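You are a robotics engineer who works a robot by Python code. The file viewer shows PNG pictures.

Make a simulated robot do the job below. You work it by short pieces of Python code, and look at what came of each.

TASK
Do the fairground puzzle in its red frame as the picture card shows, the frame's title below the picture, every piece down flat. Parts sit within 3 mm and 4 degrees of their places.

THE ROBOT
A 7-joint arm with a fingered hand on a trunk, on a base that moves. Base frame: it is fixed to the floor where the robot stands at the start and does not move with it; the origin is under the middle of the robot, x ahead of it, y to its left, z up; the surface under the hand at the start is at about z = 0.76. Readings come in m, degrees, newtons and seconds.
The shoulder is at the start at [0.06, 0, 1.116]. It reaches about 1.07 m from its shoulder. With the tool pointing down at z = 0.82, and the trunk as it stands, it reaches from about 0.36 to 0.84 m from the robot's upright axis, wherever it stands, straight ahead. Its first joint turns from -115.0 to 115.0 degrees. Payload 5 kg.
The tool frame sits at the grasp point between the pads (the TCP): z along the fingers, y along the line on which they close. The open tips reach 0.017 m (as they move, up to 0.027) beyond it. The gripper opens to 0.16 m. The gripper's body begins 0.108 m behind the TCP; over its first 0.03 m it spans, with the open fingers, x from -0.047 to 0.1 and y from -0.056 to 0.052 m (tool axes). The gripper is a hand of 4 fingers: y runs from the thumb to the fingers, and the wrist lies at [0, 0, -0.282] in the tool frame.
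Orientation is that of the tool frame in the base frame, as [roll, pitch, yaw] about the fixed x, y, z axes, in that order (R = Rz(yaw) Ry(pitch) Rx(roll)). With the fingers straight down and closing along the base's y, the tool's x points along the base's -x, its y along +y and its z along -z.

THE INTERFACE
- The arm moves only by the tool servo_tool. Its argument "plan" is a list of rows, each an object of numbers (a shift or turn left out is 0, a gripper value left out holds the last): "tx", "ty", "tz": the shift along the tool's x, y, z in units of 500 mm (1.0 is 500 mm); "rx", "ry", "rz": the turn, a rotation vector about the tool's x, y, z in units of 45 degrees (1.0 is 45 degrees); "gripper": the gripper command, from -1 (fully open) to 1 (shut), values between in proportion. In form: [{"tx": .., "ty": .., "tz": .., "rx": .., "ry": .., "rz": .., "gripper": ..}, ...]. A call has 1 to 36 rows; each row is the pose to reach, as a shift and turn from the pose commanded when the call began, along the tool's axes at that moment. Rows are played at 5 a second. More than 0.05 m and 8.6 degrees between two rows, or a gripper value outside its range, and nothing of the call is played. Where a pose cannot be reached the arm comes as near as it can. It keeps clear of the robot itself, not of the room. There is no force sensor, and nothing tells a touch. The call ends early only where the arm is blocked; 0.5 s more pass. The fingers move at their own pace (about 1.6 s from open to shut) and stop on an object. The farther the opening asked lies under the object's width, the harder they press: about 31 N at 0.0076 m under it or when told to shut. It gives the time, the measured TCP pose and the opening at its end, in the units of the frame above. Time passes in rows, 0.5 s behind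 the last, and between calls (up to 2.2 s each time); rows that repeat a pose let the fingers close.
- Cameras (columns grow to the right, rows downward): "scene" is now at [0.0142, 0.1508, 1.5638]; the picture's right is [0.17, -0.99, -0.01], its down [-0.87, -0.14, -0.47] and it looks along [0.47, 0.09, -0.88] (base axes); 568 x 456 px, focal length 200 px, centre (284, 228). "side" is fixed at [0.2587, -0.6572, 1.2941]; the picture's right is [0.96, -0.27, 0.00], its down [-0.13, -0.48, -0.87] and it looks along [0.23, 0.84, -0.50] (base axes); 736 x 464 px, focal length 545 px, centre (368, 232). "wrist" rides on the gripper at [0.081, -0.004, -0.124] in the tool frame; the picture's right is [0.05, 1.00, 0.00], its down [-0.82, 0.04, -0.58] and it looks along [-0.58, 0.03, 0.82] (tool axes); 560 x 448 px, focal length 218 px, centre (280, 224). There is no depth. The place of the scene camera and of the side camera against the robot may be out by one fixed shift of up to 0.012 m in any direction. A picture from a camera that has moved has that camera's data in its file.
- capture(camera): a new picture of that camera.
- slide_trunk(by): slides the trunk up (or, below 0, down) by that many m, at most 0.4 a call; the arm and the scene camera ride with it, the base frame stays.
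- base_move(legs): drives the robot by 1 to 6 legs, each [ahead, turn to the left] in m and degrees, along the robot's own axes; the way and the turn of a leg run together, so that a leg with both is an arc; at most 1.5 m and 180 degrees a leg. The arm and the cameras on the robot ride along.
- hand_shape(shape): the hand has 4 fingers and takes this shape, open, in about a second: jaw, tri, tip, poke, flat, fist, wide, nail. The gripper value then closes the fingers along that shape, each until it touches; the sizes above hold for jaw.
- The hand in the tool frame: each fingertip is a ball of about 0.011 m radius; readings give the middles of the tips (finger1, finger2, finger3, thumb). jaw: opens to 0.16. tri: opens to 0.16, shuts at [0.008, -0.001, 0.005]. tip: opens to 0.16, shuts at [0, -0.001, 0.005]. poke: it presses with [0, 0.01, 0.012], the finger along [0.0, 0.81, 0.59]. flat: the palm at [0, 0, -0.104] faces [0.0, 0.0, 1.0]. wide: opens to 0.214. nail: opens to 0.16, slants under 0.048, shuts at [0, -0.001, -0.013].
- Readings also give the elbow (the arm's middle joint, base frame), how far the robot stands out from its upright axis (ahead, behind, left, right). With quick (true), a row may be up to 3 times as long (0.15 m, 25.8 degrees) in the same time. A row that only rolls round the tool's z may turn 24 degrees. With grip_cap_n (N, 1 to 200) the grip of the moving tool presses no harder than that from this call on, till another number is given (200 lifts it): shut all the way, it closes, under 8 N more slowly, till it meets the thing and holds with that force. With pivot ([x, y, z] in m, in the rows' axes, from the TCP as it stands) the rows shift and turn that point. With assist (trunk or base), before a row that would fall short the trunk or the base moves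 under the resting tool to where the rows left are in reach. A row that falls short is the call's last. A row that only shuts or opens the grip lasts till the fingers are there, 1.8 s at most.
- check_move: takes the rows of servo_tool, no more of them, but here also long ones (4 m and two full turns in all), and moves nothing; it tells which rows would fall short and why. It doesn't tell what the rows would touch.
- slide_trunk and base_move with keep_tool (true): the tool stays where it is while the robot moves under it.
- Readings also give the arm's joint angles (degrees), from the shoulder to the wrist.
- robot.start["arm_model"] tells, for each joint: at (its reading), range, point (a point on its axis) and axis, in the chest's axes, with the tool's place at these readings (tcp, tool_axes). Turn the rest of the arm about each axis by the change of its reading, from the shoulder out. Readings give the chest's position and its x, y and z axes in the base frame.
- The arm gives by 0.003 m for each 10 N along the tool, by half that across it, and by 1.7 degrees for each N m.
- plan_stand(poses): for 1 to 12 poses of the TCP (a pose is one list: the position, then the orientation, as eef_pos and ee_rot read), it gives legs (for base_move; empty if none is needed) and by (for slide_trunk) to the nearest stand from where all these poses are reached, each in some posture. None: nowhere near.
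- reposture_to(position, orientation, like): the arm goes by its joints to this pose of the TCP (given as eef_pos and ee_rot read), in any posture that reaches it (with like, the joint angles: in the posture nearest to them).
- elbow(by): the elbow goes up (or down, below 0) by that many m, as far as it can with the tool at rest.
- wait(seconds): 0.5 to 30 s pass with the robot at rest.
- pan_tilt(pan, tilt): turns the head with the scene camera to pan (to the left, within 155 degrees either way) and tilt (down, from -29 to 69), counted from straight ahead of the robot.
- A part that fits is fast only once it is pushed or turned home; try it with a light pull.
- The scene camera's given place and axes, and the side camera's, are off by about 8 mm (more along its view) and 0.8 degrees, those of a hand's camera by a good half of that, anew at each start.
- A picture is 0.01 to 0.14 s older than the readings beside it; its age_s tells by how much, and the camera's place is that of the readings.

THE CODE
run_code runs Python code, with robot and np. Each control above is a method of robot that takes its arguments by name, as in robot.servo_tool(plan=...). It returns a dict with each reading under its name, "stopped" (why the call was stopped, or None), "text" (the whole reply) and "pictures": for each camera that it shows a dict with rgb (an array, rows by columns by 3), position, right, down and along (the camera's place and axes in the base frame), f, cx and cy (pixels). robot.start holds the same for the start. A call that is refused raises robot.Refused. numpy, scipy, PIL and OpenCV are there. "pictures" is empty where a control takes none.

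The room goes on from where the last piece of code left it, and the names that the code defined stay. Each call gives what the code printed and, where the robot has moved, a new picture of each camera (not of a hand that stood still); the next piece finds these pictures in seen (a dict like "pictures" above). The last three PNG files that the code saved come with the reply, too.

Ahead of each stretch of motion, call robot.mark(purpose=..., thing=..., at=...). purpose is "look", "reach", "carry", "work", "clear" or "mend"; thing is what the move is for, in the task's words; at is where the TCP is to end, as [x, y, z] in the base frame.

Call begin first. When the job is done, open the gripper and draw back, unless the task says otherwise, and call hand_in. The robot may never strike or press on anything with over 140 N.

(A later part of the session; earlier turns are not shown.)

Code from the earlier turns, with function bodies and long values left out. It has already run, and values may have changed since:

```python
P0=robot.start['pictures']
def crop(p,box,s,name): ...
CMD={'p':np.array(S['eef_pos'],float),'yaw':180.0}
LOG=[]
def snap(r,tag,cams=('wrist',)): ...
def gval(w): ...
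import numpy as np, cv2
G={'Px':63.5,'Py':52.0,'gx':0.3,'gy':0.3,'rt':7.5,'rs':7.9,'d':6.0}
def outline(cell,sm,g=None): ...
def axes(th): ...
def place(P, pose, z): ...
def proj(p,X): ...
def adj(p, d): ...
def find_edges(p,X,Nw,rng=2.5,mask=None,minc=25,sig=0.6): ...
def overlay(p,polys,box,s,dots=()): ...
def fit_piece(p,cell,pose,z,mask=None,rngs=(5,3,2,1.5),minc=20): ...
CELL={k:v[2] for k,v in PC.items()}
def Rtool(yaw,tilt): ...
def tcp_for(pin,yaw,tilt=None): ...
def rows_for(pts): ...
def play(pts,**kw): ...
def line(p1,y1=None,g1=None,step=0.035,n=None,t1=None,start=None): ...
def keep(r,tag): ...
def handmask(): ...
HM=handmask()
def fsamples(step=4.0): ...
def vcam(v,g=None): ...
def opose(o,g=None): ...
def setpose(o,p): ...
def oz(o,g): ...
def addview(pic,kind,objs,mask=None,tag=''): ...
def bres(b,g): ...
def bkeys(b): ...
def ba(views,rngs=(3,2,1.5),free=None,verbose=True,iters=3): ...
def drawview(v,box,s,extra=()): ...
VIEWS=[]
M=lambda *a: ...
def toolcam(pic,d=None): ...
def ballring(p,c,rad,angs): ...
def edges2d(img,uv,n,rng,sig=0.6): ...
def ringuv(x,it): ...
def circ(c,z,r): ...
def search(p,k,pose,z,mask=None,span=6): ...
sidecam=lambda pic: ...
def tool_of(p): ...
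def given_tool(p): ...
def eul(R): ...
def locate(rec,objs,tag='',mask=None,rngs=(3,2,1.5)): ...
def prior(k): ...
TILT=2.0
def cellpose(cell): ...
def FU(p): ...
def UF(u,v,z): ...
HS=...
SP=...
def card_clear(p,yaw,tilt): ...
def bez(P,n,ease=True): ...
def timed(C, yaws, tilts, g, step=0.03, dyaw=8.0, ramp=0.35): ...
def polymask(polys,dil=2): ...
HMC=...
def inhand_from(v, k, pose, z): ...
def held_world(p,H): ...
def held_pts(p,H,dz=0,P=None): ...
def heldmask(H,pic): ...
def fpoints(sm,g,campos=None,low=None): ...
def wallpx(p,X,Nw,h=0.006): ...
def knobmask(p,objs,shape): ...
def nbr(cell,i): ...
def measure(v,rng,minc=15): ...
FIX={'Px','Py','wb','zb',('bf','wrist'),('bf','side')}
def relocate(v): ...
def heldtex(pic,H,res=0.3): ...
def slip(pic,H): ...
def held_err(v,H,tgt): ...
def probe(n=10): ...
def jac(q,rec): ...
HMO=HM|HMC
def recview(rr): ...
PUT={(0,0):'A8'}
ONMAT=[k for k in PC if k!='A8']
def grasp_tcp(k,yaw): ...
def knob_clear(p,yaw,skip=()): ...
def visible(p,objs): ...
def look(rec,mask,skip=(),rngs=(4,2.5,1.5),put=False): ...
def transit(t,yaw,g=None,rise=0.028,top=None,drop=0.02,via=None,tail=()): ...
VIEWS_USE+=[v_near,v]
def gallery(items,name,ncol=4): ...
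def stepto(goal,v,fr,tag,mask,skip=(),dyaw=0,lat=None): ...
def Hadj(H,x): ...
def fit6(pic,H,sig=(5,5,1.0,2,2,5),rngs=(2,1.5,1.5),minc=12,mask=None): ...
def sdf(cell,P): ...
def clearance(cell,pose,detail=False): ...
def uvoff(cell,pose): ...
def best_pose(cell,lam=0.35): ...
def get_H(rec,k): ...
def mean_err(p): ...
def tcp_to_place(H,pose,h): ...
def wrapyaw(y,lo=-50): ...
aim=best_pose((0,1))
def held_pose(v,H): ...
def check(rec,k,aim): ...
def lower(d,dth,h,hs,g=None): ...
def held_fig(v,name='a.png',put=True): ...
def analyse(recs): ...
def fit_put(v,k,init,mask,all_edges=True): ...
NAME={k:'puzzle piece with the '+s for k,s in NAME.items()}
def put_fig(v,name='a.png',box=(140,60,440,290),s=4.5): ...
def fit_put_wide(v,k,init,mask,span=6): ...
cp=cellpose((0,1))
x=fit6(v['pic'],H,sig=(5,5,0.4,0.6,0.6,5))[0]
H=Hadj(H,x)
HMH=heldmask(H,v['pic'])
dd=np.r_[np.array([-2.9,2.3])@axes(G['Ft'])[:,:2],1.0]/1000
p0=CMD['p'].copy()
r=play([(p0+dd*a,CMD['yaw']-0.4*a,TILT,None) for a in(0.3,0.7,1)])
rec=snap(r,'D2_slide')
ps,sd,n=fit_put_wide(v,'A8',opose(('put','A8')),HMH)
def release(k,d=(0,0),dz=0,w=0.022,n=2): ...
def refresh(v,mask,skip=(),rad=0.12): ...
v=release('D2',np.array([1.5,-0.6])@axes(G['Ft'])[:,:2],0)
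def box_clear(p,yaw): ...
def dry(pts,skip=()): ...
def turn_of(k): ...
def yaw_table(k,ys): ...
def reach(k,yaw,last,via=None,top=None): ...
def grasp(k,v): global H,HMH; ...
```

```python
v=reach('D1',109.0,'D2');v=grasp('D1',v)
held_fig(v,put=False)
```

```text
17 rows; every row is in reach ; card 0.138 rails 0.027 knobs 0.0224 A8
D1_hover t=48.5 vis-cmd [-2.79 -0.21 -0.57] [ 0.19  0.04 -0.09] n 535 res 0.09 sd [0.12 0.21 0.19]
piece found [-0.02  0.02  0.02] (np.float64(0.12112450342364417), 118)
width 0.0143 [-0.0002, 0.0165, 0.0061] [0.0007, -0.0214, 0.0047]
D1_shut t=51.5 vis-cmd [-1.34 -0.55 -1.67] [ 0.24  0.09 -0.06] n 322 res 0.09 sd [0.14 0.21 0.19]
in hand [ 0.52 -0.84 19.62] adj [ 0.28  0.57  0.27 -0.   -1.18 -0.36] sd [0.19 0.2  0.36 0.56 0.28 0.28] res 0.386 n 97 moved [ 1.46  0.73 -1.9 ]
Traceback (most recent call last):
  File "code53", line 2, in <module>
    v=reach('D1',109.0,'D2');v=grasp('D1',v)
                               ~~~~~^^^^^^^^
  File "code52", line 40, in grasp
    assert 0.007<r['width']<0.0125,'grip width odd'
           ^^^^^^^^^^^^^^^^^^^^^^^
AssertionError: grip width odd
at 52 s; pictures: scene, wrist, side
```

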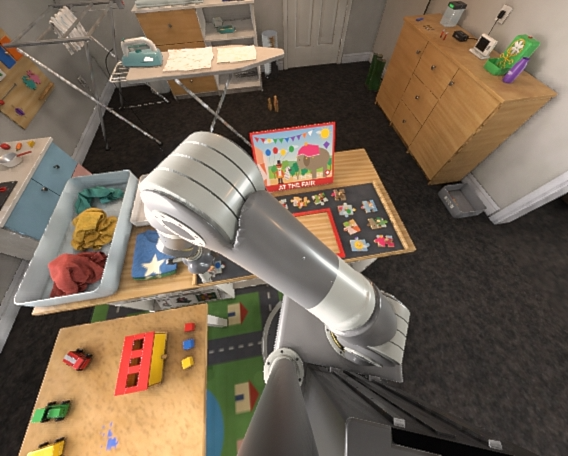

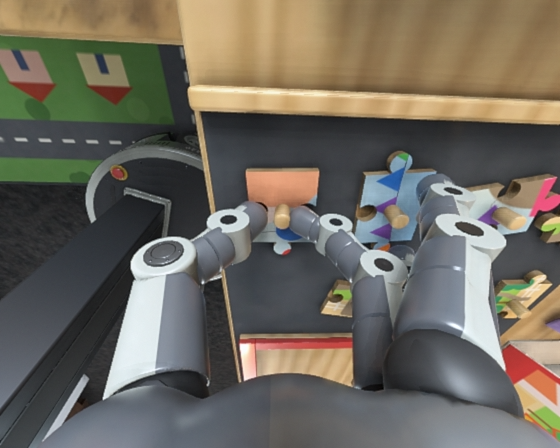

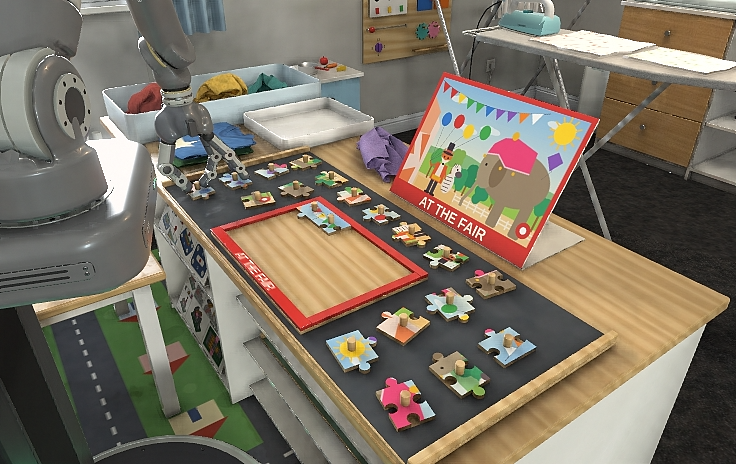

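```python
v=LOG[-1]['view'];held_fig(v,put=False);crop(v['pic'],(225,155,345,265),11,'b.png');crop(LOG[-1]['pics'].get('side',seen['side']),(165,160,235,210),18,'c.png')
print(LOG[-1]['joint angles'],LOG[-2]['joint angles'],LOG[-2]['fingertips'],v['objs'])
```

```text
[-74.6, 41.0, 1.4, 109.1, -14.0, 34.0, 52.6] [-74.9, 38.2, 1.5, 109.5, -14.6, 36.8, 52.1] [[0.0308, 0.1239, -0.0157], [0.0005, 0.0239, 0.007], [-0.03, 0.1241, -0.0148], [0.0, -0.0258, 0.0039]] [('mat', 'B1'), ('mat', 'B2'), ('mat', 'C1'), ('mat', 'C2'), 'frame']
at 52 s; pictures: a.png, b.png, c.png
```

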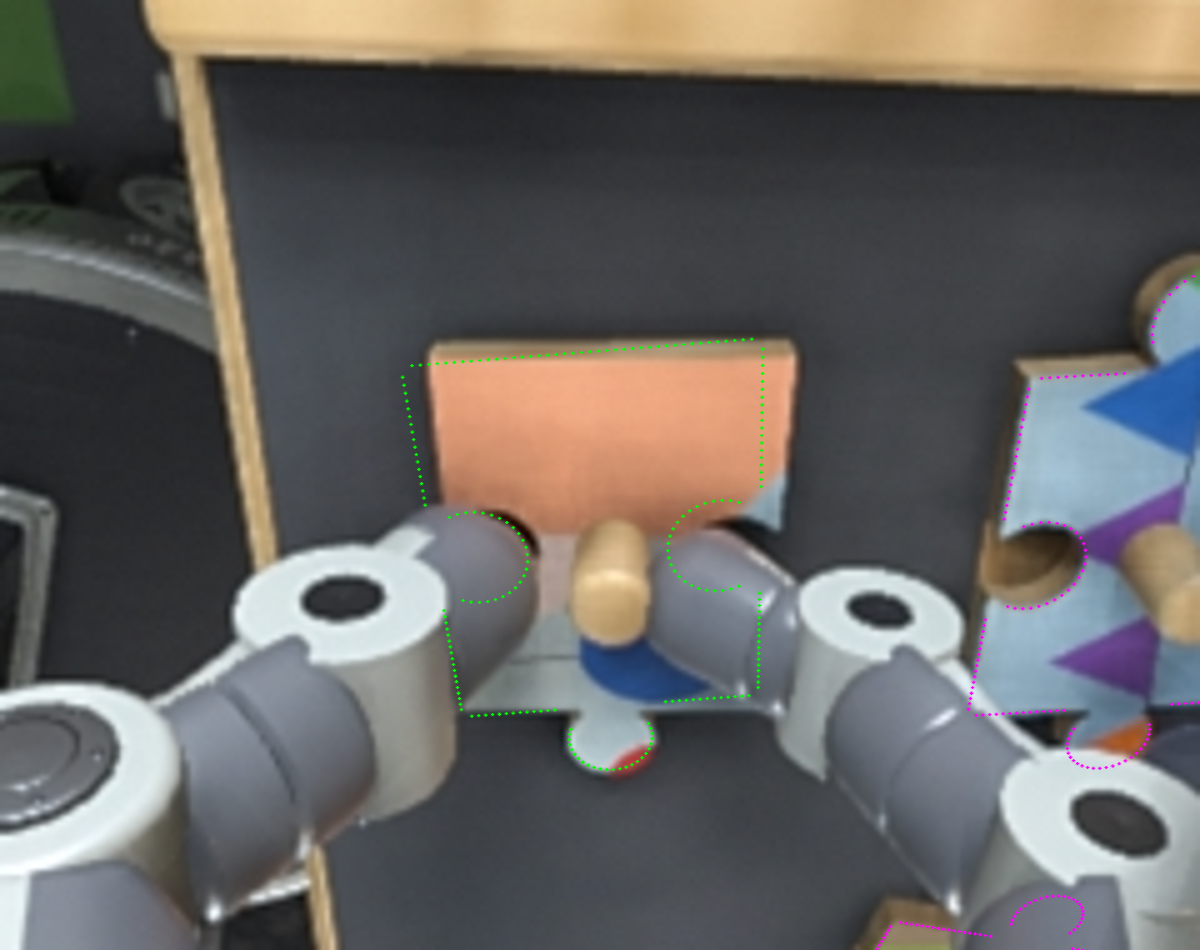

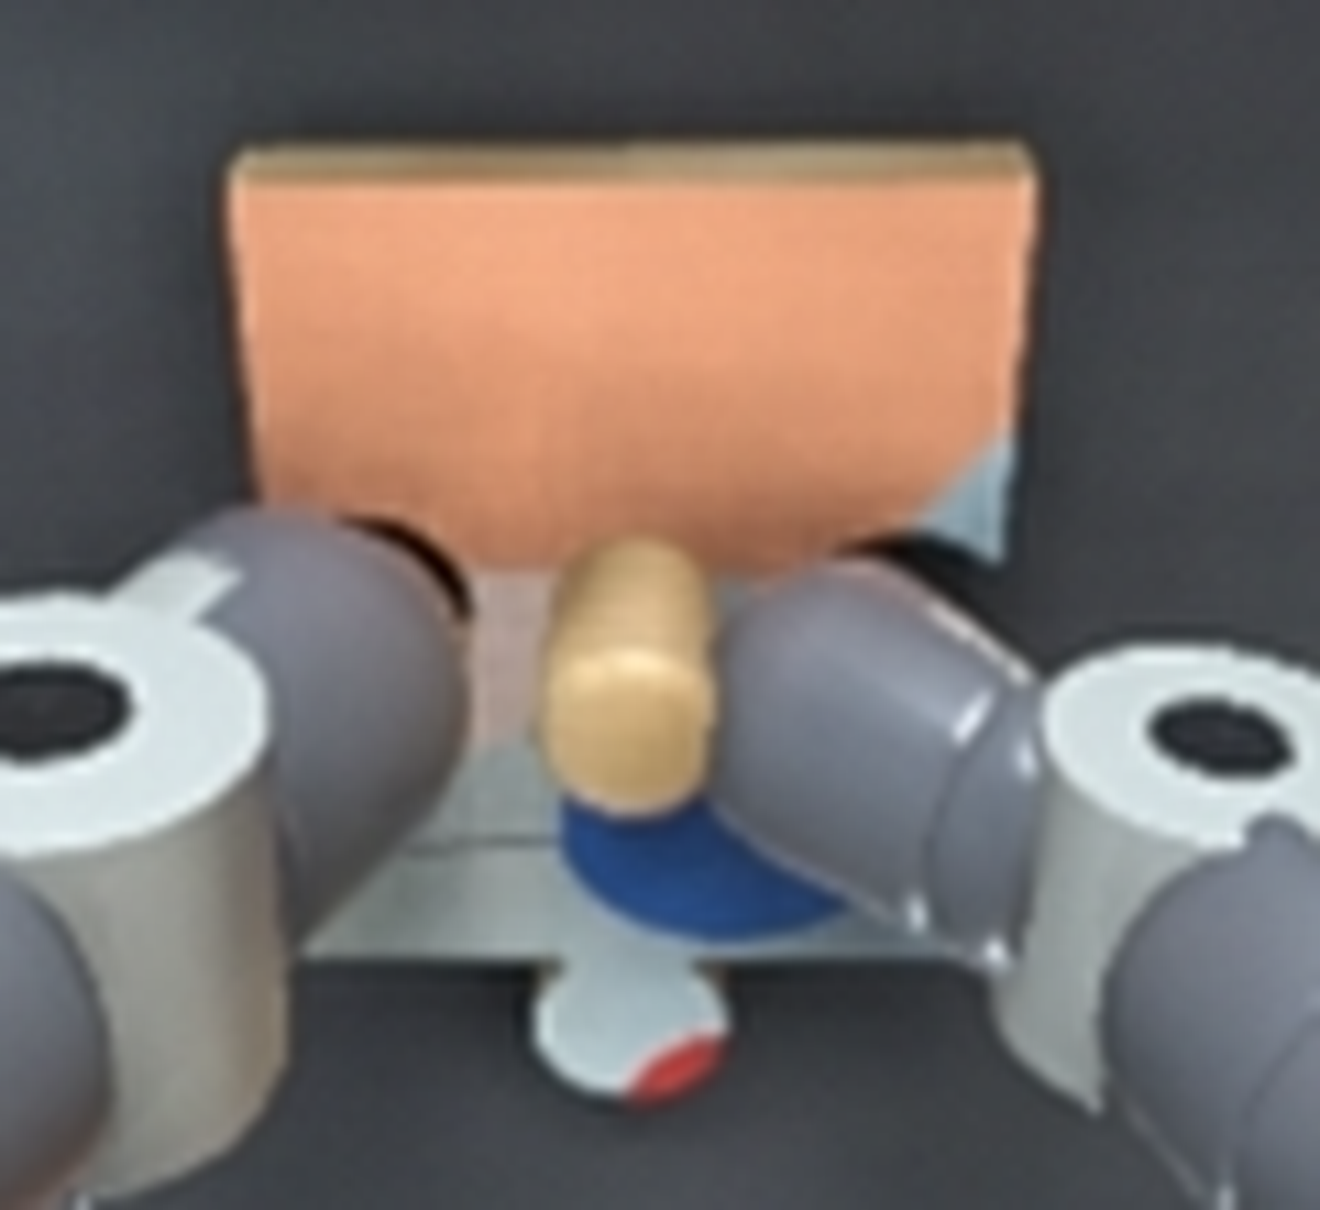

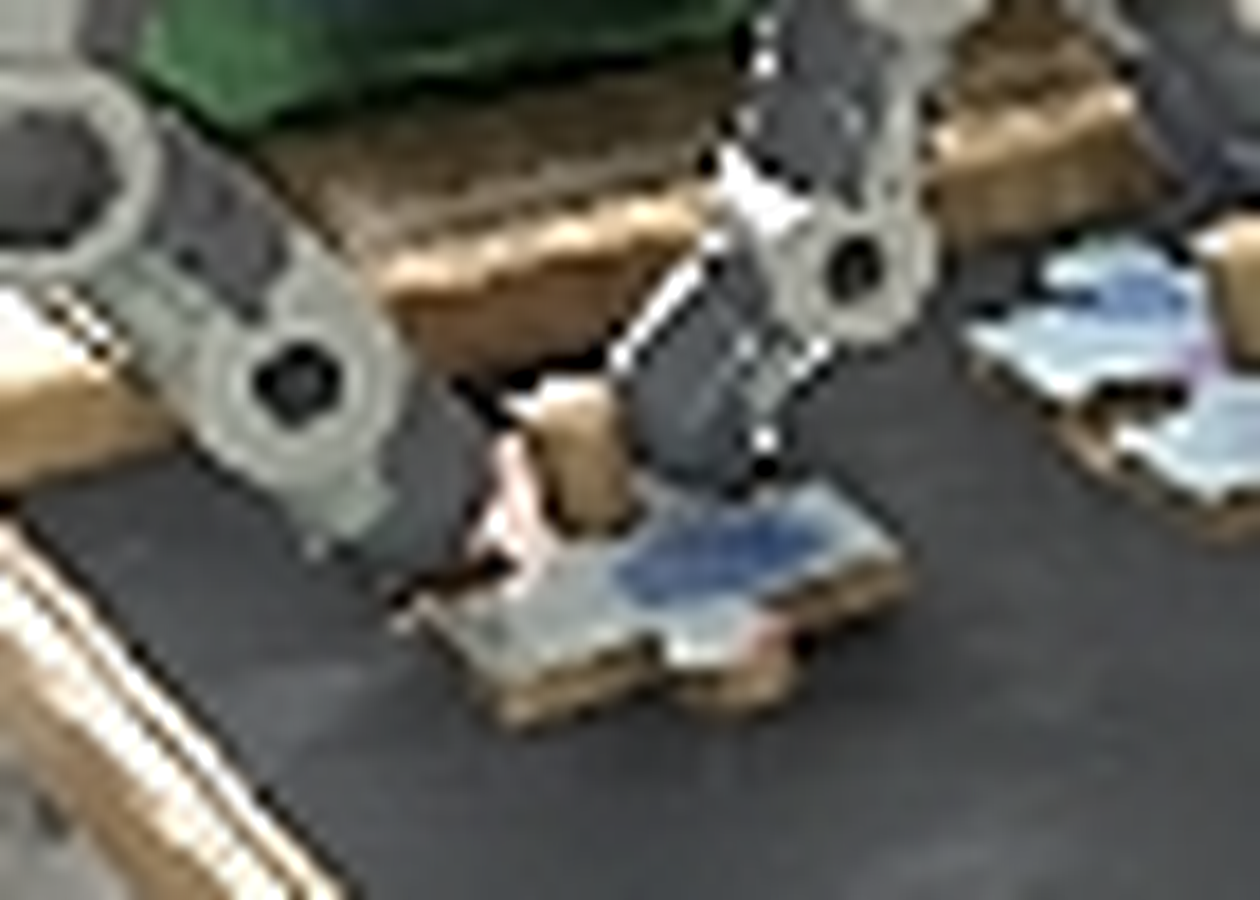

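```python
k='D1';GZ=21.6
o=opose(('mat',k));best=None
for dth in(-8,-4,0):
    c=search(vcam(v),k,o+[3,1,dth],G['zm'],HMC)
    if best is None or c[2]>best[2]:best=c
print(best,best[0]-o);setpose(('mat',k),best[0])
robot.mark(purpose='mend',thing=NAME[k],at=[float(x) for x in grasp_tcp(k,109)])
p0=CMD['p'].copy();t=p0.copy();t[2]=(G['zm']+GZ)/1000+0.0018
t[:2]=grasp_tcp(k,109)[:2]-v['err'][:2]/1000;print((t-p0)*1000)
r=play([(p0,109,TILT,gval(0.024)),(t,109,TILT,None)]);rec=snap(r,'D1_reopen');v=look(rec,HMO,skip=(k,))
c=search(vcam(v),k,opose(('mat',k)),G['zm'],HMO);print(c,c[0]-opose(('mat',k)));setpose(('mat',k),c[0])
print('to go',((grasp_tcp(k,109)-v['tool'][0])*1000).round(2))
```

```text
(array([197.07178145, 489.71556507,  21.61007541]), np.float64(0.22078674064312764), 91) [ 4.81456316  0.73309909 -6.35851068]
[3.617446   0.96213475 1.82940039]
D1_reopen t=53.0 vis-cmd [-0.43 -0.34 -2.4 ] [ 0.22  0.02 -0.07] n 346 res 0.11 sd [0.14 0.21 0.19]
(array([196.90002165, 490.33518111,  22.2596023 ]), np.float64(0.08046794727995074), 103) [-0.1717598   0.61961604  0.64952689]
to go [-1.08  0.41  0.6 ]
at 53 s; pictures: scene, wrist, side
```

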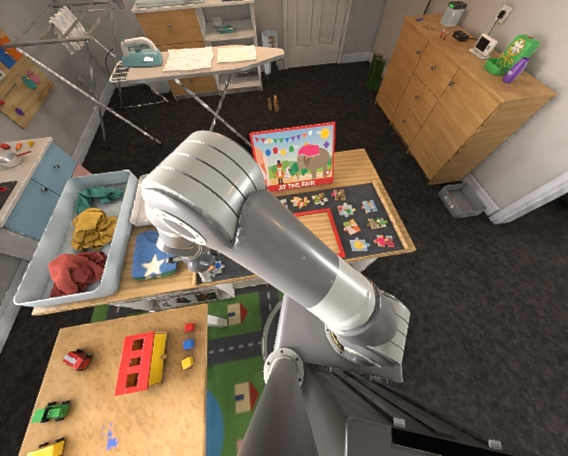

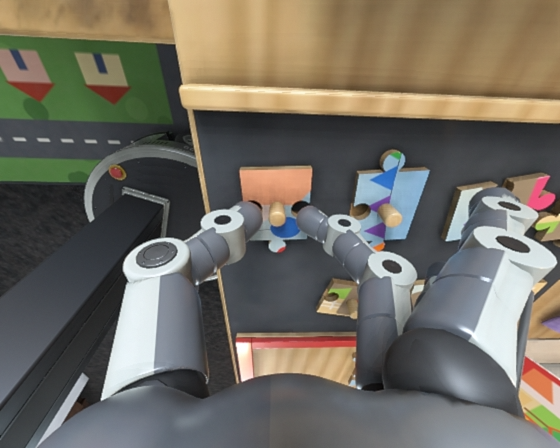

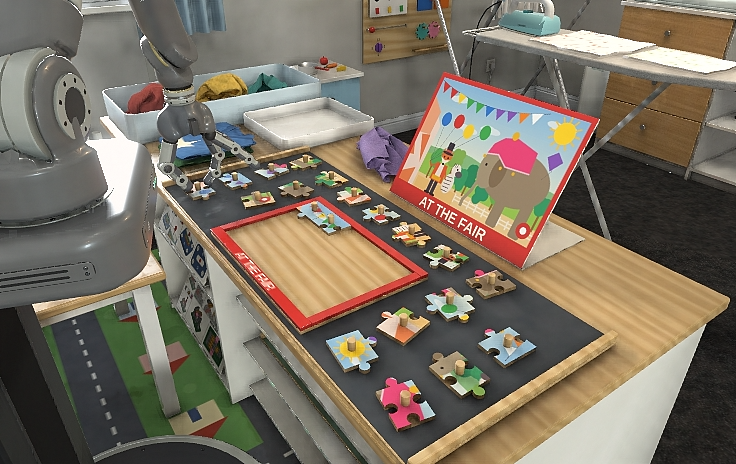

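```python
def get_H(rec,k):
    v=rec['view'];o=opose(('mat',k));ps=search(vcam(v),k,o,G['zm'],HMC)
    H=inhand_from(v,k,ps[0],G['zm']);x,sdv,mr,n=fit6(v['pic'],H,sig=(5,5,0.4,0.6,0.6,5));H=Hadj(H,x);H['pic']=v['pic'];H['q']=(mr,n)
    t,R=held_world(toolcam(v['pic']),H)
    print('in hand',(t*1000).round(2),'adj',x.round(2),'sd',sdv.round(2),'res %.3f n %d'%(mr,n),'moved',(ps[0]-o).round(2));return H
t=CMD['p']+np.array([-0.6,0.3,0.6])/1000
r=play([(t,109,TILT,None),(t,109,TILT,1.0)],grip_cap_n=10);rec=snap(r,k+'_shut');print('width',r['width'],r['fingertips'][1],r['fingertips'][3])
v=look(rec,HMH|HM,skip=(k,));H=get_H(rec,k);HMH=heldmask(H,v['pic']);held_fig(v,put=False)
```

```text
width 0.01 [-0.0002, 0.0139, 0.0066] [0.0002, -0.0171, 0.0028]
D1_shut t=54.7 vis-cmd [ 0.03 -0.34 -1.65] [ 0.26  0.06 -0.06] n 350 res 0.10 sd [0.13 0.21 0.19]
in hand [ 0.1  -1.84 21.42] adj [-0.35  0.08  0.88 -0.61  0.24 -0.05] sd [0.09 0.04 0.17 0.36 0.15 0.09] res 0.099 n 166 moved [ 1.18 -0.19  2.05]
at 55 s; pictures: scene, wrist, side, a.png
```

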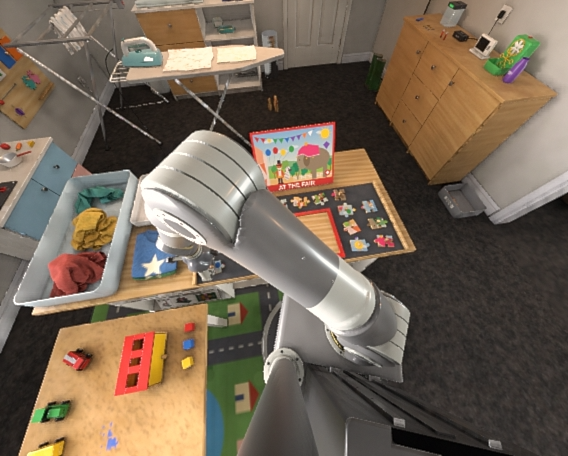

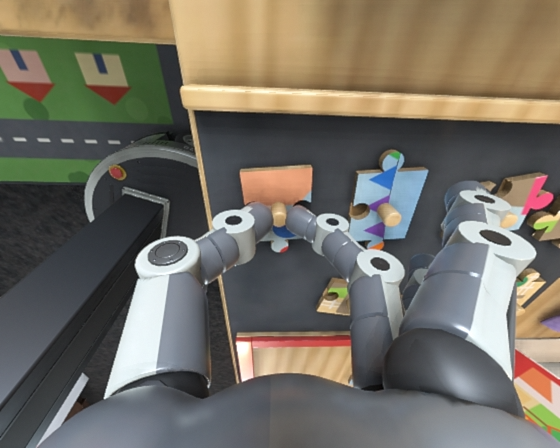

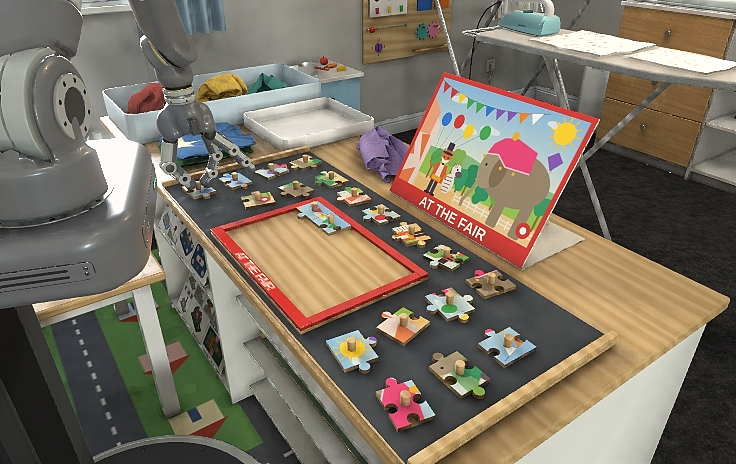

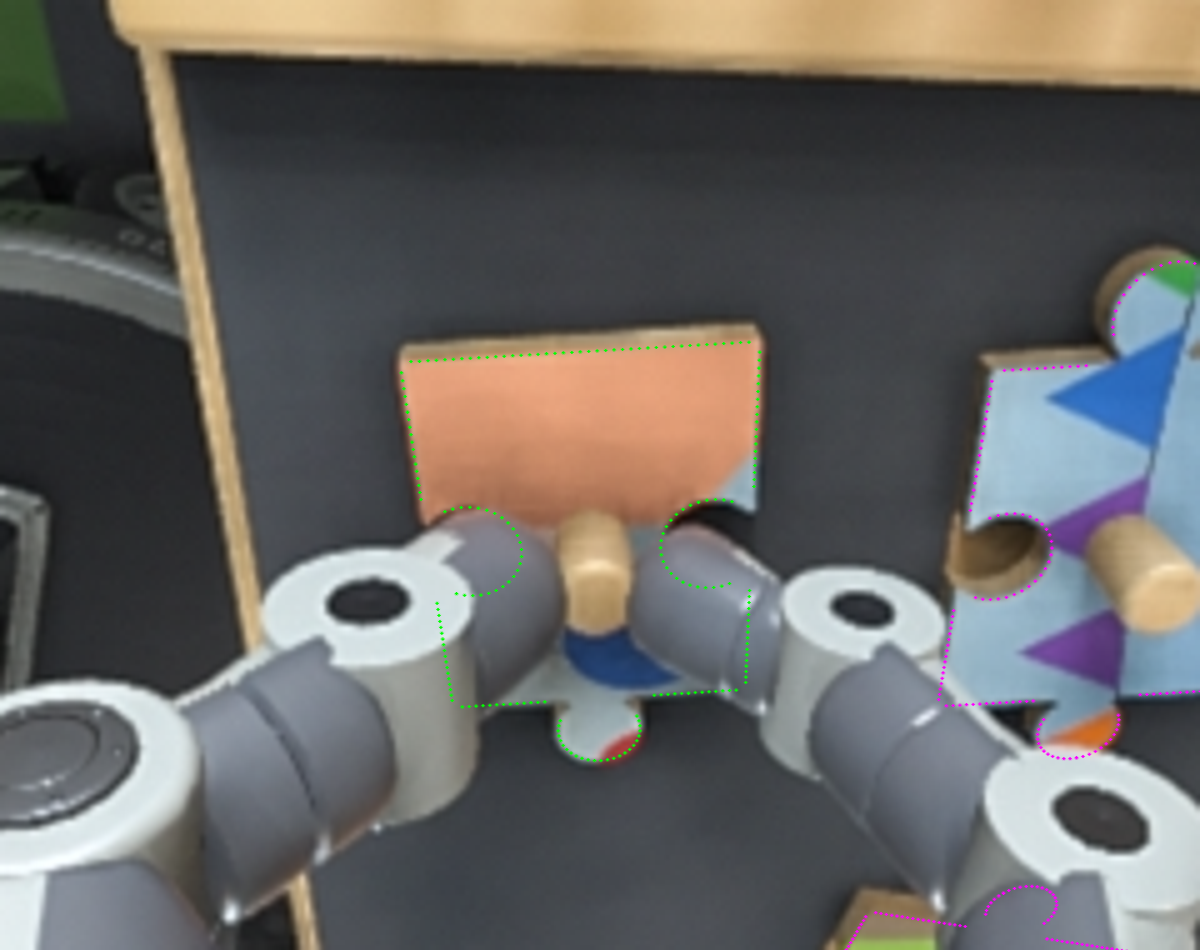

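```python
for rr in LOG:
    if rr['tag'] in('A8_hover2','A8_down','A8_shut','D2_hover','D2_a','D2_b','D2_c','D2_shut','D1_hover','D1_reopen','D1_shut'):
        w=recview(rr);k_=rr['tag'][:2];relocate(w);mk=HMC if 'shut' in rr['tag'] else (HMO if 'open' in rr['tag'] else HM)
        ps=search(vcam(w),k_,opose(('mat',k_)),G['zm'],mk);HH=inhand_from(w,k_,ps[0],G['zm'])
        x,sdv,mr,n=fit6(w['pic'],HH,sig=(5,5,3,0.1,0.1,5),mask=mk);x2=fit6(w['pic'],HH,sig=(5,5,3,3,3,5),mask=mk)[0]
        print(rr['tag'],x.round(2),sdv[2].round(2),round(mr,3),n,'free tilt',x2.round(2),'bright',w['pic']['rgb'].mean().round())
```

```text
A8_hover2 [-0.1  -0.13 -0.1   0.    0.    0.01] 0.24 0.05 165 free tilt [-0.1  -0.12 -0.09  0.04  0.05 -0.01] bright 89.0
A8_down [-0.08 -0.16 -0.23  0.01  0.01  0.05] 0.25 0.043 139 free tilt [-0.07  0.04  0.16  0.33  0.11  0.04] bright 92.0
A8_shut [-0.1   0.11  0.41  0.05  0.04 -0.07] 0.2 0.053 171 free tilt [-0.1   0.16  0.49  0.32  0.47 -0.2 ] bright 92.0
D2_hover [ 0.04  0.07  0.02 -0.01  0.02 -0.02] 0.19 0.071 192 free tilt [ 0.04  0.04 -0.02 -0.34  0.35  0.08] bright 99.0
D2_a [ 0.03  0.09 -0.   -0.01  0.01  0.04] 0.18 0.069 169 free tilt [ 0.02  0.08 -0.01 -0.16  0.26  0.13] bright 91.0
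D2_b [ 0.03  0.06  0.04 -0.04  0.02  0.04] 0.18 0.061 166 free tilt [ 0.02  0.02  0.04 -0.31  0.36  0.17] bright 94.0
D2_c [ 0.05  0.14 -0.15 -0.02 -0.    0.01] 0.18 0.058 148 free tilt [ 0.05  0.11 -0.11 -0.11 -0.03 -0.01] bright 99.0
D2_shut [-0.08 -0.28  0.77  0.04  0.04  0.11] 0.15 0.078 167 free tilt [-0.09 -0.24  0.7   0.18  0.52  0.34] bright 99.0
D1_hover [ 0.08 -0.   -0.08  0.01 -0.01  0.02] 0.21 0.089 179 free tilt [ 0.09 -0.01 -0.08  0.38 -0.08  0.11] bright 115.0
D1_shut [-0.29 -0.05  0.8   0.1   0.07  0.37] 0.18 0.194 162 free tilt [-0.31 -0.18  0.95  3.15  0.05  0.81] bright 108.0
D1_reopen [ 0.19  0.01 -0.28  0.01  0.02  0.04] 0.17 0.072 162 free tilt [ 0.16  0.   -0.24  0.12  0.1   0.04] bright 97.0
D1_shut [-0.35  0.06  0.92 -0.04  0.09  0.03] 0.17 0.104 168 free tilt [-0.48  0.11  1.15 -1.14  0.35 -0.12] bright 107.0
at 55 s; pictures: none, as the robot has not moved
```

```python
def get_H(rec,k):
    v=rec['view'];o=opose(('mat',k));ps=search(vcam(v),k,o,G['zm']+0.6,HMC)
    H=inhand_from(v,k,ps[0],G['zm']+0.6);x,sdv,mr,n=fit6(v['pic'],H,sig=(5,5,0.35,0.7,0.7,5));H=Hadj(H,x);H['pic']=v['pic'];H['q']=(mr,n)
    t,R=held_world(toolcam(v['pic']),H)
    print('in hand',(t*1000).round(2),'adj',x.round(2),'sd',sdv.round(2),'res %.3f n %d'%(mr,n),'moved',(ps[0]-o).round(2));return H
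def rt(v):
    t=v['tool'][0];rad=t[:2]-[0.06,0];rad/=np.linalg.norm(rad);tg=np.array([rad[1],-rad[0]]);return np.round([v['err'][:2]@rad,v['err'][:2]@tg,v['err'][2]],2)
def carry(k,lo=-50,hh=12.5,via=None,top=None):
    global aim
    aim=best_pose(CELL[k]);y,ft=tcp_to_place(H,aim,hh);y=wrapyaw(y,lo);t=ft(y);e=mean_err(t);e[2]=0;t=t-e
    pts=transit(t+[0,0,0.006],y,None,rise=0.022,drop=0.018,via=via,top=top)[:-2]
    pts+=[(t+[0,0,dz],y,TILT,None) for dz in(0.0085,0.006,0.0042,0.0028,0.0014,0)]
    print('yaw %.1f'%y,'clear at seat',knob_clear(t-[0,0,hh/1000],y,(k,)))
    assert dry(pts,(k,)) and knob_clear(t-[0,0,hh/1000],y,(k,))[0]>0.002,'path not clear'
    if k in ONMAT: ONMAT.remove(k)
    robot.mark(purpose='carry',thing=NAME[k],at=[float(t[0]),float(t[1]),float(t[2]-hh/1000)])
    if len(pts)>36: play(pts[:len(pts)-30]);pts=pts[len(pts)-30:]
    r=play(pts);rec=snap(r,k+'_near');out=check(rec,k,aim);print('err r,t,z',rt(out[0]),r['joint angles'])
    refresh(out[0],HMH);return out
def sink(k,d,dth,h,h1,tag,step=1.4,blend=3):
    n=max(1,int(np.ceil((h-h1)/step)));p0=CMD['p'].copy();y0=CMD['yaw']
    pts=[(p0+np.r_[np.asarray(d)*min(1,(i+1)/min(n,blend)),(h1-h)*(i+1)/n]/1000,y0+dth*min(1,(i+1)/min(n,blend)),TILT,None) for i in range(n)]
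    r=play(pts);rec=snap(r,k+'_'+tag);out=check(rec,k,aim);print('err r,t,z',rt(out[0]),r['joint angles']);return out
v,d,dth,h=carry('D1');held_fig(v)
```

```text
aim [-0.28  0.07  0.29] {'rim': 0.58, 'A8': 0.43, 'D2': 1.09}
yaw 104.6 clear at seat (np.float64(0.009645758855510292), 'A8')
19 rows; every row is in reach ; card 0.130 rails 0.023 knobs 0.0162 A8
D1_near t=58.7 vis-cmd [ 0.05 -0.24 -0.7 ] [ 0.02 -0.17  0.14] n 592 res 0.10 sd [0.09 0.07 0.04]
slip [-0.16  0.26  0.32] edge fit [-0.32  0.14 -0.05  0.59 -0.02  0.04] res 0.13
to go (u,v) [-0.12 -0.48] turn -0.14 piece top over seat 11.79 lean u,v [ 0.06 -0.5 ]
gaps {'rim': 0.64, 'A8': 0.34, 'D2': 0.8}
err r,t,z [-0.13  0.21 -0.7 ] [-45.2, 31.8, -0.1, 123.8, -10.8, 26.7, 27.3]
   A8 (0, 0) [-0.52  0.11  0.24] was [-0.91  0.29  0.28] sd [0.07 0.08 0.18] 140 
   D2 (0, 1) [-0.17  0.1   0.3 ] was [-0.54  0.25  0.25] sd [0.1  0.12 0.21] 87 (kept old)
at 59 s; pictures: scene, wrist, side, a.png
```

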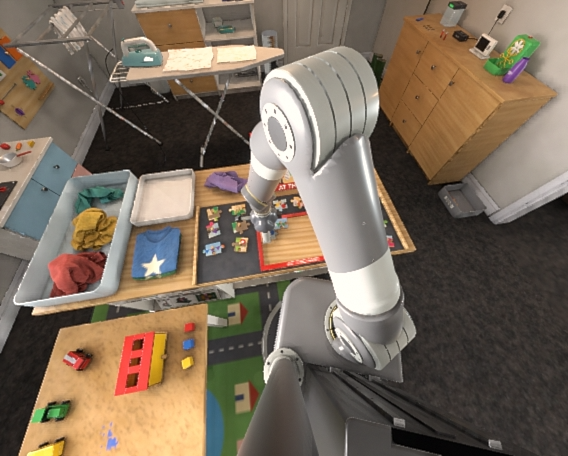

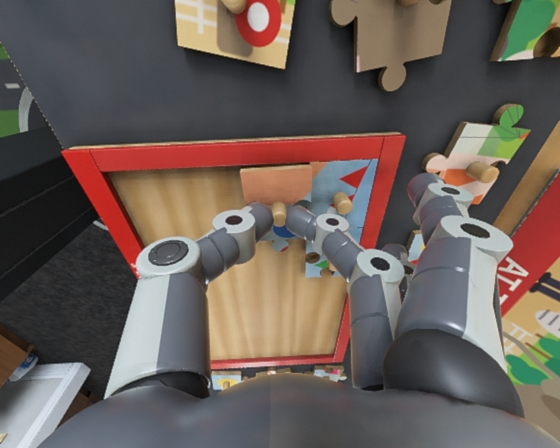

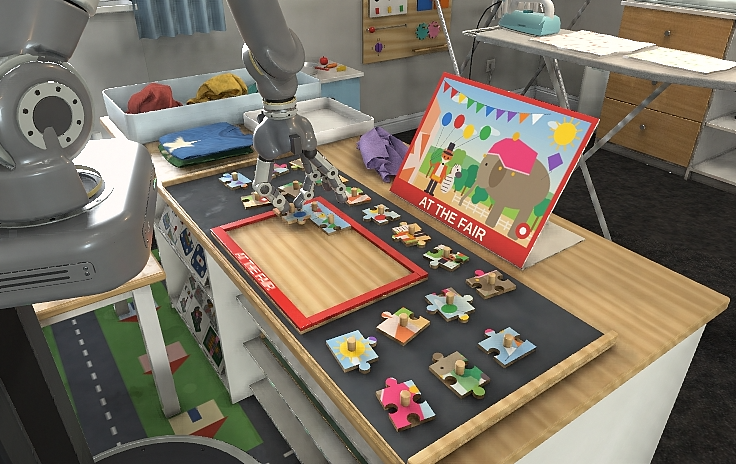

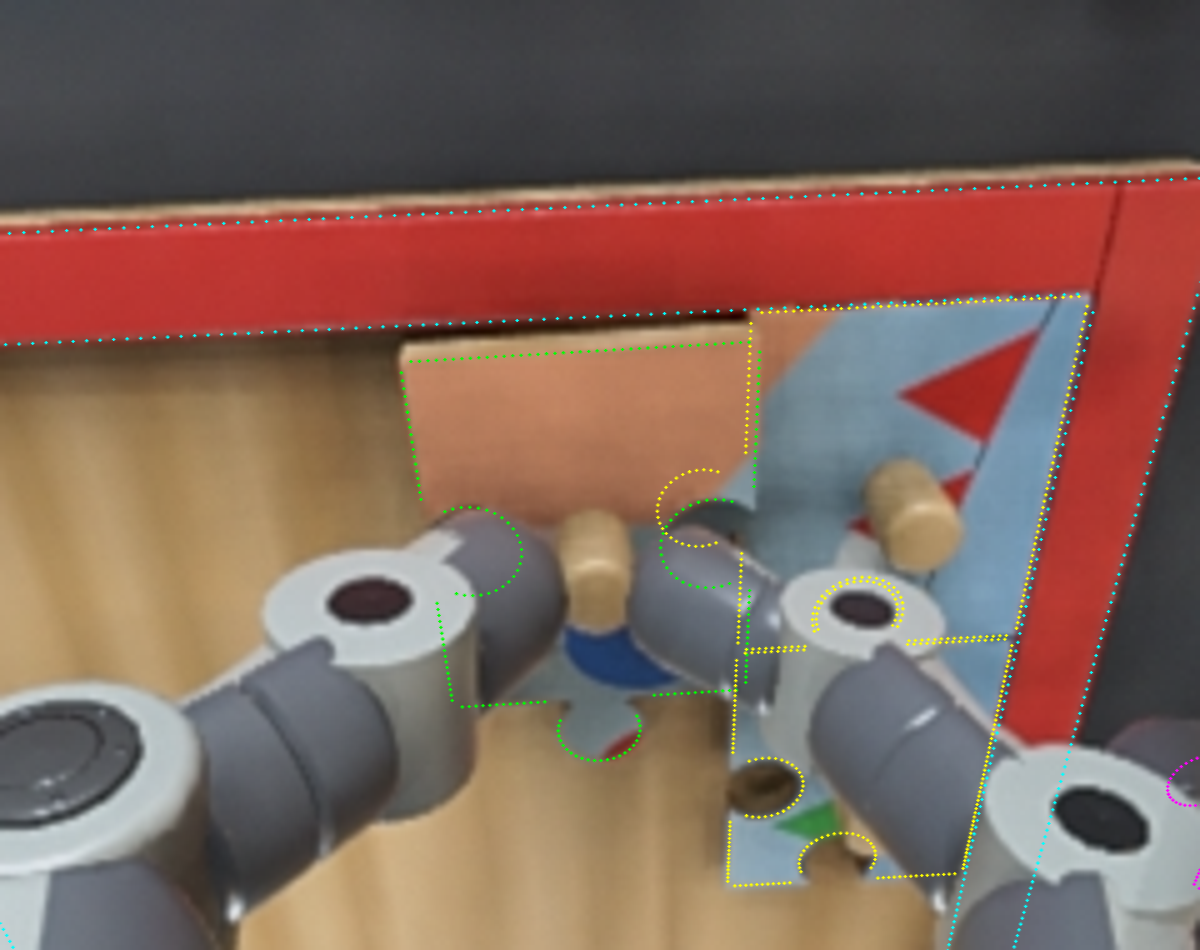

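```python
def bres(b,g):
    p=vcam(b['v'],g)
    if b['o']=='frame':
        X=fpoints(b['sm'],g,low=b['low']);bias=g[('bf',b['v']['kind'])]
    else:
        P,N=outline(CELL[b['o'][1]],b['sm'],g);X=place(P,opose(b['o'],g),oz(b['o'],g));bias=g[('bias',b['v']['kind'])]
    return ((proj(p,X)-b['e'])*b['n']).sum(1)+bias
def bytag(t): return [w for w in VIEWS if w.get('rec',{}).get('tag')==t][-1]
setpose(('put','A8'),cellpose((0,0))+np.r_[np.array([-0.9,0.29])@axes(G['Ft'])[:,:2],0.28])
va,vb=bytag('D2_open'),bytag('D1_near')
for w in(va,vb): w['objs']+=[('put','A8'),('put','D2')];w['filled']=set(PUT)
vh=bytag('D1_hover');CELL['D1o']=(1,0);setpose(('mat','D1o'),opose(('mat','D1'))+[-4.7,-1.35,5.7])
for w in VIEWS:
    if w['id']<=vh['id']: w['objs']=[('mat','D1o') if o==('mat','D1') else o for o in w['objs']]
VIEWS_USE+=[va,vb,vh,bytag('D2_near')]
bytag('D2_near')['objs']=[o for o in bytag('D2_near')['objs'] if o[0]!='put']
for o in bytag('D2_near')['objs']: pass
bl,sd=ba(VIEWS_USE,(2,1.5,1.2),free=lambda k:k not in FIX)
for b in bl:
    if b['o']=='frame':
        print(b['v']['id'],b['v']['tag'],{(int(i),int(g)):round(float(np.median(b['r'][(b['sm'][:,0]==i)&(b['sm'][:,1]==g)])),2) for i,g in sorted(set(map(tuple,b['sm'][:,:2])))})
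for c,j in PUT.items(): print(j,uvoff(c,opose(('put',j))))
vb['tool']=tool_of(vcam(vb));aim=best_pose((1,0));d,dth,h=held_err(vb,H,aim);print(clearance((1,0),held_pose(vb,H),True))
```

```text
med res 0.077
{('he', 0): (np.float64(0.55), np.float64(0.27)), ('he', 1): (np.float64(-4.0), np.float64(0.48)), ('he', 2): (np.float64(-7.33), np.float64(0.71)), ('he', 3): (np.float64(0.52), np.float64(0.03)), ('he', 4): (np.float64(-0.18), np.float64(0.05)), ('he', 5): (np.float64(0.04), np.float64(0.06)), 'gx': (np.float64(0.42), np.float64(0.02)), 'gy': (np.float64(0.4), np.float64(0.02)), 'rt': (np.float64(7.33), np.float64(0.02)), 'rs': (np.float64(8.17), np.float64(0.02)), 'd': (np.float64(6.79), np.float64(0.02)), 'zm': (np.float64(773.79), np.float64(0.85)), ('bias', 'wrist'): (np.float64(0.13), np.float64(0.02)), 'Fx': (np.float64(394.75), np.float64(0.29)), 'Fy': (np.float64(168.4), np.float64(0.3)), 'Ft': (np.float64(19.58), np.float64(0.07)), 'Fw': (np.float64(321.02), np.float64(0.22)), 'Fh': (np.float64(209.34), np.float64(0.15)), 'wl': (np.float64(16.05), np.float64(0.05)), 'wt': (np.float64(15.6), np.float64(0.07)), 'zf': (np.float64(779.18), np.float64(0.85)), ('bias', 'side'): (np.float64(0.08), np.float64(0.01)), 'zp': (np.float64(779.7), np.float64(1.29))}
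0  {(1, 0): 0.32, (2, 1): 0.01}
1  {(1, 0): 0.5, (1, 1): 0.83, (2, 1): 0.04}
3  {(0, 1): -0.1, (1, 0): 0.0, (1, 1): 0.19, (2, 1): 0.0, (3, 0): -0.07}
10  {(0, 0): 0.06, (0, 1): 0.05, (1, 1): 0.01, (2, 1): 0.01, (3, 0): -0.03}
11  {(0, 1): 0.0, (2, 0): 0.03, (3, 0): 0.03}
12  {(0, 1): 0.06, (2, 0): -0.03, (3, 0): 0.09}
17 D2_hover {(0, 0): -0.13, (0, 1): -0.16, (3, 0): 0.12}
29 D2_open {(0, 0): -0.02, (0, 1): 0.04, (1, 0): -0.69, (1, 1): -0.06, (2, 0): 0.05, (2, 1): -0.03}
34 D1_near {(0, 0): 0.18, (1, 0): -0.01, (1, 1): -0.05, (2, 1): 0.0, (3, 0): 0.04}
30 D1_hover {(0, 0): -0.05, (0, 1): -0.16}
23 D2_near {(0, 0): 0.21, (0, 1): 0.05, (1, 0): -0.74, (1, 1): -0.07, (2, 0): -0.03, (2, 1): -0.03}
A8 [-0.72  0.12  0.27]
D2 [-0.51  0.48 -0.74]
aim [-0.18 -0.02  0.25] {'rim': 0.63, 'A8': 0.51, 'D2': 1.6}
to go (u,v) [-0.05 -0.6 ] turn -0.2 piece top over seat 11.31 lean u,v [ 0.05 -0.49]
{'rim': 0.6, 'A8': 0.26, 'D2': 0.93}
at 59 s; pictures: none, as the robot has not moved
```

```python
G['zp']=G['zm']+5.7
def setuv(k,u,v_,th): setpose(('put',k),cellpose(CELL[k])+np.r_[np.array([u,v_])@axes(G['Ft'])[:,:2],th])
setuv('A8',-0.8,0.2,0.27);setuv('D2',-0.48,0.22,0.25)
aim=best_pose((1,0),lam=0.2);d,dth,h=held_err(vb,H,aim)
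v,d,dth,h=sink('D1',d,dth,h,7.8,'b')
```

```text
aim [-0.2   0.03  0.33] {'rim': 0.58, 'A8': 0.47, 'D2': 1.06}
to go (u,v) [-0.08 -0.54] turn -0.12 piece top over seat 11.52 lean u,v [ 0.05 -0.49]
D1_b t=59.6 vis-cmd [ 0.24 -1.28 -0.43] [ 0.03 -0.16  0.24] n 575 res 0.09 sd [0.09 0.07 0.04]
slip [-0.16  0.24  0.35] edge fit [-0.48  0.12  0.    1.75  0.07  0.21] res 0.10
to go (u,v) [-1.05  0.42] turn -0.09 piece top over seat 8.05 lean u,v [ 0.04 -0.52]
gaps {'rim': 1.59, 'A8': -0.63, 'D2': 1.05}
err r,t,z [-0.7   1.1  -0.43] [-45.2, 32.2, -0.1, 124.0, -10.7, 26.1, 27.5]
at 60 s; pictures: scene, wrist, side
```

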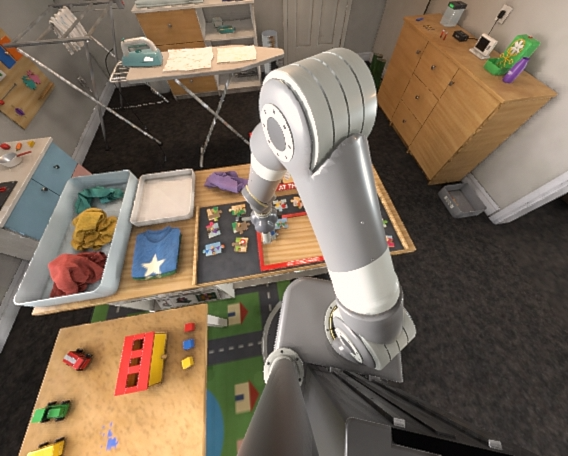

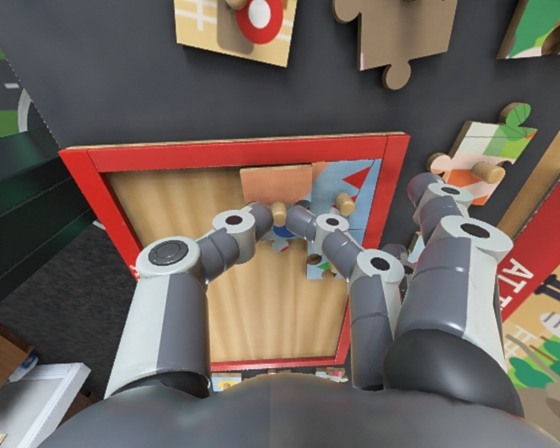

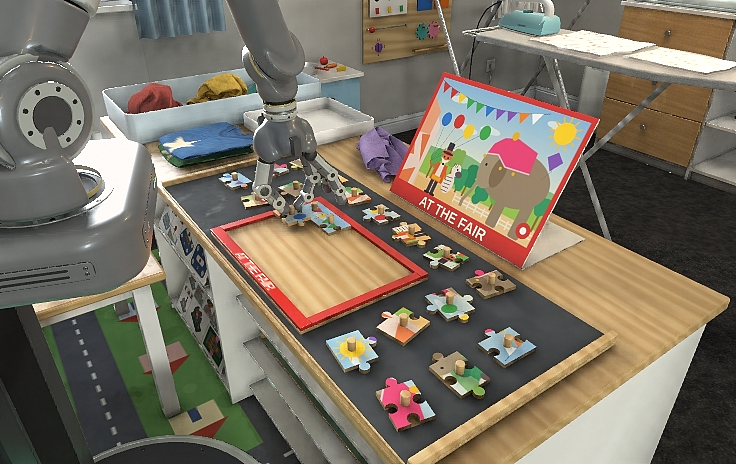

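```python
def shift(a,b,box):
    x0,y0,x1,y1=box;f=lambda im:(lambda g:g-cv2.GaussianBlur(g,(0,0),4))(cv2.GaussianBlur(cv2.cvtColor(im,cv2.COLOR_RGB2GRAY).astype(np.float32),(0,0),0.8))
    A=f(a)[y0:y1,x0:x1].copy();B=f(b)[y0:y1,x0:x1].copy();W=np.eye(2,3,dtype=np.float32)
    try: cc,W=cv2.findTransformECC(A,B,W,cv2.MOTION_TRANSLATION,(3,100,1e-6),None,1)
    except Exception as e: return None
    return np.r_[W[:,2],cc].round(2)
LOG[-1]['pics']['side']=seen['side'];LOG[-1]['pics']['scene']=seen['scene']
for rr in LOG:
    if 'side' in rr['pics']: print(rr['tag'],'housing',shift(P0['side']['rgb'],rr['pics']['side']['rgb'],(5,255,135,312)),'table',shift(P0['side']['rgb'],rr['pics']['side']['rgb'],(330,330,480,440)),rr['chest position'])
print(seen['scene']['position'],seen['scene']['along'],P0['scene']['position'],P0['scene']['along'],shift(P0['scene']['rgb'],seen['scene']['rgb'],(20,180,190,440)))
analyse(LOG[-8:])
```

```text
start housing [0. 0. 1.] table [-0. -0.  1.] [-0.0013, -0.0135, 1.1184]
A8_hover housing [ 0.02 -0.04  0.98] table [-0.03  0.02  1.  ] [-0.0015, -0.0135, 1.1184]
A8_hover2 housing [ 0.02 -0.07  0.98] table [-0.02  0.01  1.  ] [-0.0014, -0.0135, 1.1184]
A8_down housing [-0.   -0.02  0.99] table [0. 0. 1.] [-0.0017, -0.0135, 1.1185]
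A8_shut housing [ 0.05 -0.03  0.99] table [-0.03  0.03  1.  ] [-0.0013, -0.0135, 1.1184]
A8_lift housing [-0.01 -0.03  0.98] table [-0.03  0.01  1.  ] [-0.001, -0.0136, 1.1183]
A8_mid housing [-0.04 -0.29  0.96] table [-0.03  0.02  1.  ] [-0.0013, -0.0134, 1.1186]
A8_over housing [ 0.15 -0.8   0.92] table [-0.02  0.01  1.  ] [0.0008, -0.0127, 1.1186]
A8_near housing [ 0.1  -0.74  0.94] table [ 0.01 -0.01  1.  ] [0.0008, -0.0127, 1.1186]
A8_set housing [ 0.08 -0.76  0.94] table [ 0.01 -0.    1.  ] [0.0007, -0.0128, 1.1186]
D1_b housing [-0.24  0.99  0.37] table [-0.02  0.01  1.  ] [0.001, -0.0127, 1.1233]
[0.0141 0.151  1.5699] [ 0.4651  0.088  -0.8808] [0.0142 0.1508 1.5638] [ 0.4651  0.0882 -0.8808] [1.19 0.2  0.96]
D2_open   dt 1.9 cmd(r,t,z) [-0.9  1.3  0. ] err(r,t,z) [-0.22 -0.3  -0.18] rot(r,t,z) [-0.25  0.3   0.25] qerr [-0.43 -0.17 -0.32  0.3  -0.25 -0.53  0.47] dq [ 0.1 -0.1  0.1  0.1  0.1  0.  -0.1] chest [0.0011, -0.0128] 0.0115
D1_hover  dt 4.0 cmd(r,t,z) [ 160.3 -303.8   15.3] err(r,t,z) [-0.68 -2.37 -0.49] rot(r,t,z) [ 0.08  0.19 -0.07] qerr [-0.2  -0.09  0.03  0.29  0.17 -0.46  0.39] dq [-55.8   1.4 -15.8  -9.   14.4   6.  101.8] chest [0.001, -0.0126] 0.0113
D1_shut   dt 3.0 cmd(r,t,z) [ -0.2   1.7 -22.1] err(r,t,z) [-0.89 -1.15 -1.67] rot(r,t,z) [ 0.15  0.21 -0.06] qerr [ 0.03  0.04  0.1   0.33  0.25 -0.68  0.24] dq [ 0.3  2.8 -0.1 -0.4  0.6 -2.8  0.5] chest [0.0009, -0.0128] 0.0116
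D1_reopen dt 1.5 cmd(r,t,z) [1.9 3.2 1.8] err(r,t,z) [-0.44 -0.32 -2.4 ] rot(r,t,z) [ 0.08  0.21 -0.07] qerr [ 0.02  0.16  0.02  0.24  0.21 -0.71  0.26] dq [ 0.4 -0.1  0.  -0.3 -0.2  0.4 -0.4] chest [0.001, -0.0126] 0.0114
D1_shut   dt 1.7 cmd(r,t,z) [ 0.1 -0.7  0.6] err(r,t,z) [-0.32  0.12 -1.64] rot(r,t,z) [ 0.12  0.23 -0.06] qerr [ 0.14  0.07  0.08  0.25  0.22 -0.66  0.13] dq [ 0.   0.   0.  -0.1  0.   0.2 -0.1] chest [0.001, -0.0126] 0.0114
D1_near   dt 4.0 cmd(r,t,z) [ -1.7 262.7  15.5] err(r,t,z) [ 0.1   0.3  -0.68] rot(r,t,z) [-0.12  0.16  0.15] qerr [-0.16  0.04 -0.13  0.11 -0.08 -0.36  0.16] dq [ 29.   -9.1  -1.5  15.1   3.4  -7.9 -24.8] chest [0.0011, -0.0126] 0.0114
D1_b      dt 0.9 cmd(r,t,z) [-0.5 -0.3 -3.7] err(r,t,z) [-0.7   1.1  -0.43] rot(r,t,z) [-0.09  0.14  0.24] qerr [ 0.02 -0.05 -0.08  0.24 -0.08 -0.39 -0.03] dq [ 0.   0.4  0.   0.2  0.1 -0.6  0.2] chest [0.001, -0.0127] 0.0115
at 60 s; pictures: none, as the robot has not moved
```

```python
v,d,dth,h=sink('D1',d*0.75,0,h,7.1,'c',step=9)
```

```text
D1_c t=60.2 vis-cmd [ 0.03 -0.4  -0.58] [ 0.02 -0.2   0.27] n 582 res 0.10 sd [0.09 0.07 0.04]
slip [-0.17  0.25  0.37] edge fit [-0.27  0.18 -0.13  0.77  0.25  0.19] res 0.12
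to go (u,v) [0.63 0.  ] turn -0.12 piece top over seat 6.95 lean u,v [ 0.06 -0.48]
gaps {'rim': -0.1, 'A8': 0.47, 'D2': 1.62}
err r,t,z [-0.26  0.31 -0.58] [-45.3, 32.4, -0.1, 123.7, -10.7, 26.1, 27.6]
at 60 s; pictures: scene, wrist, side
```

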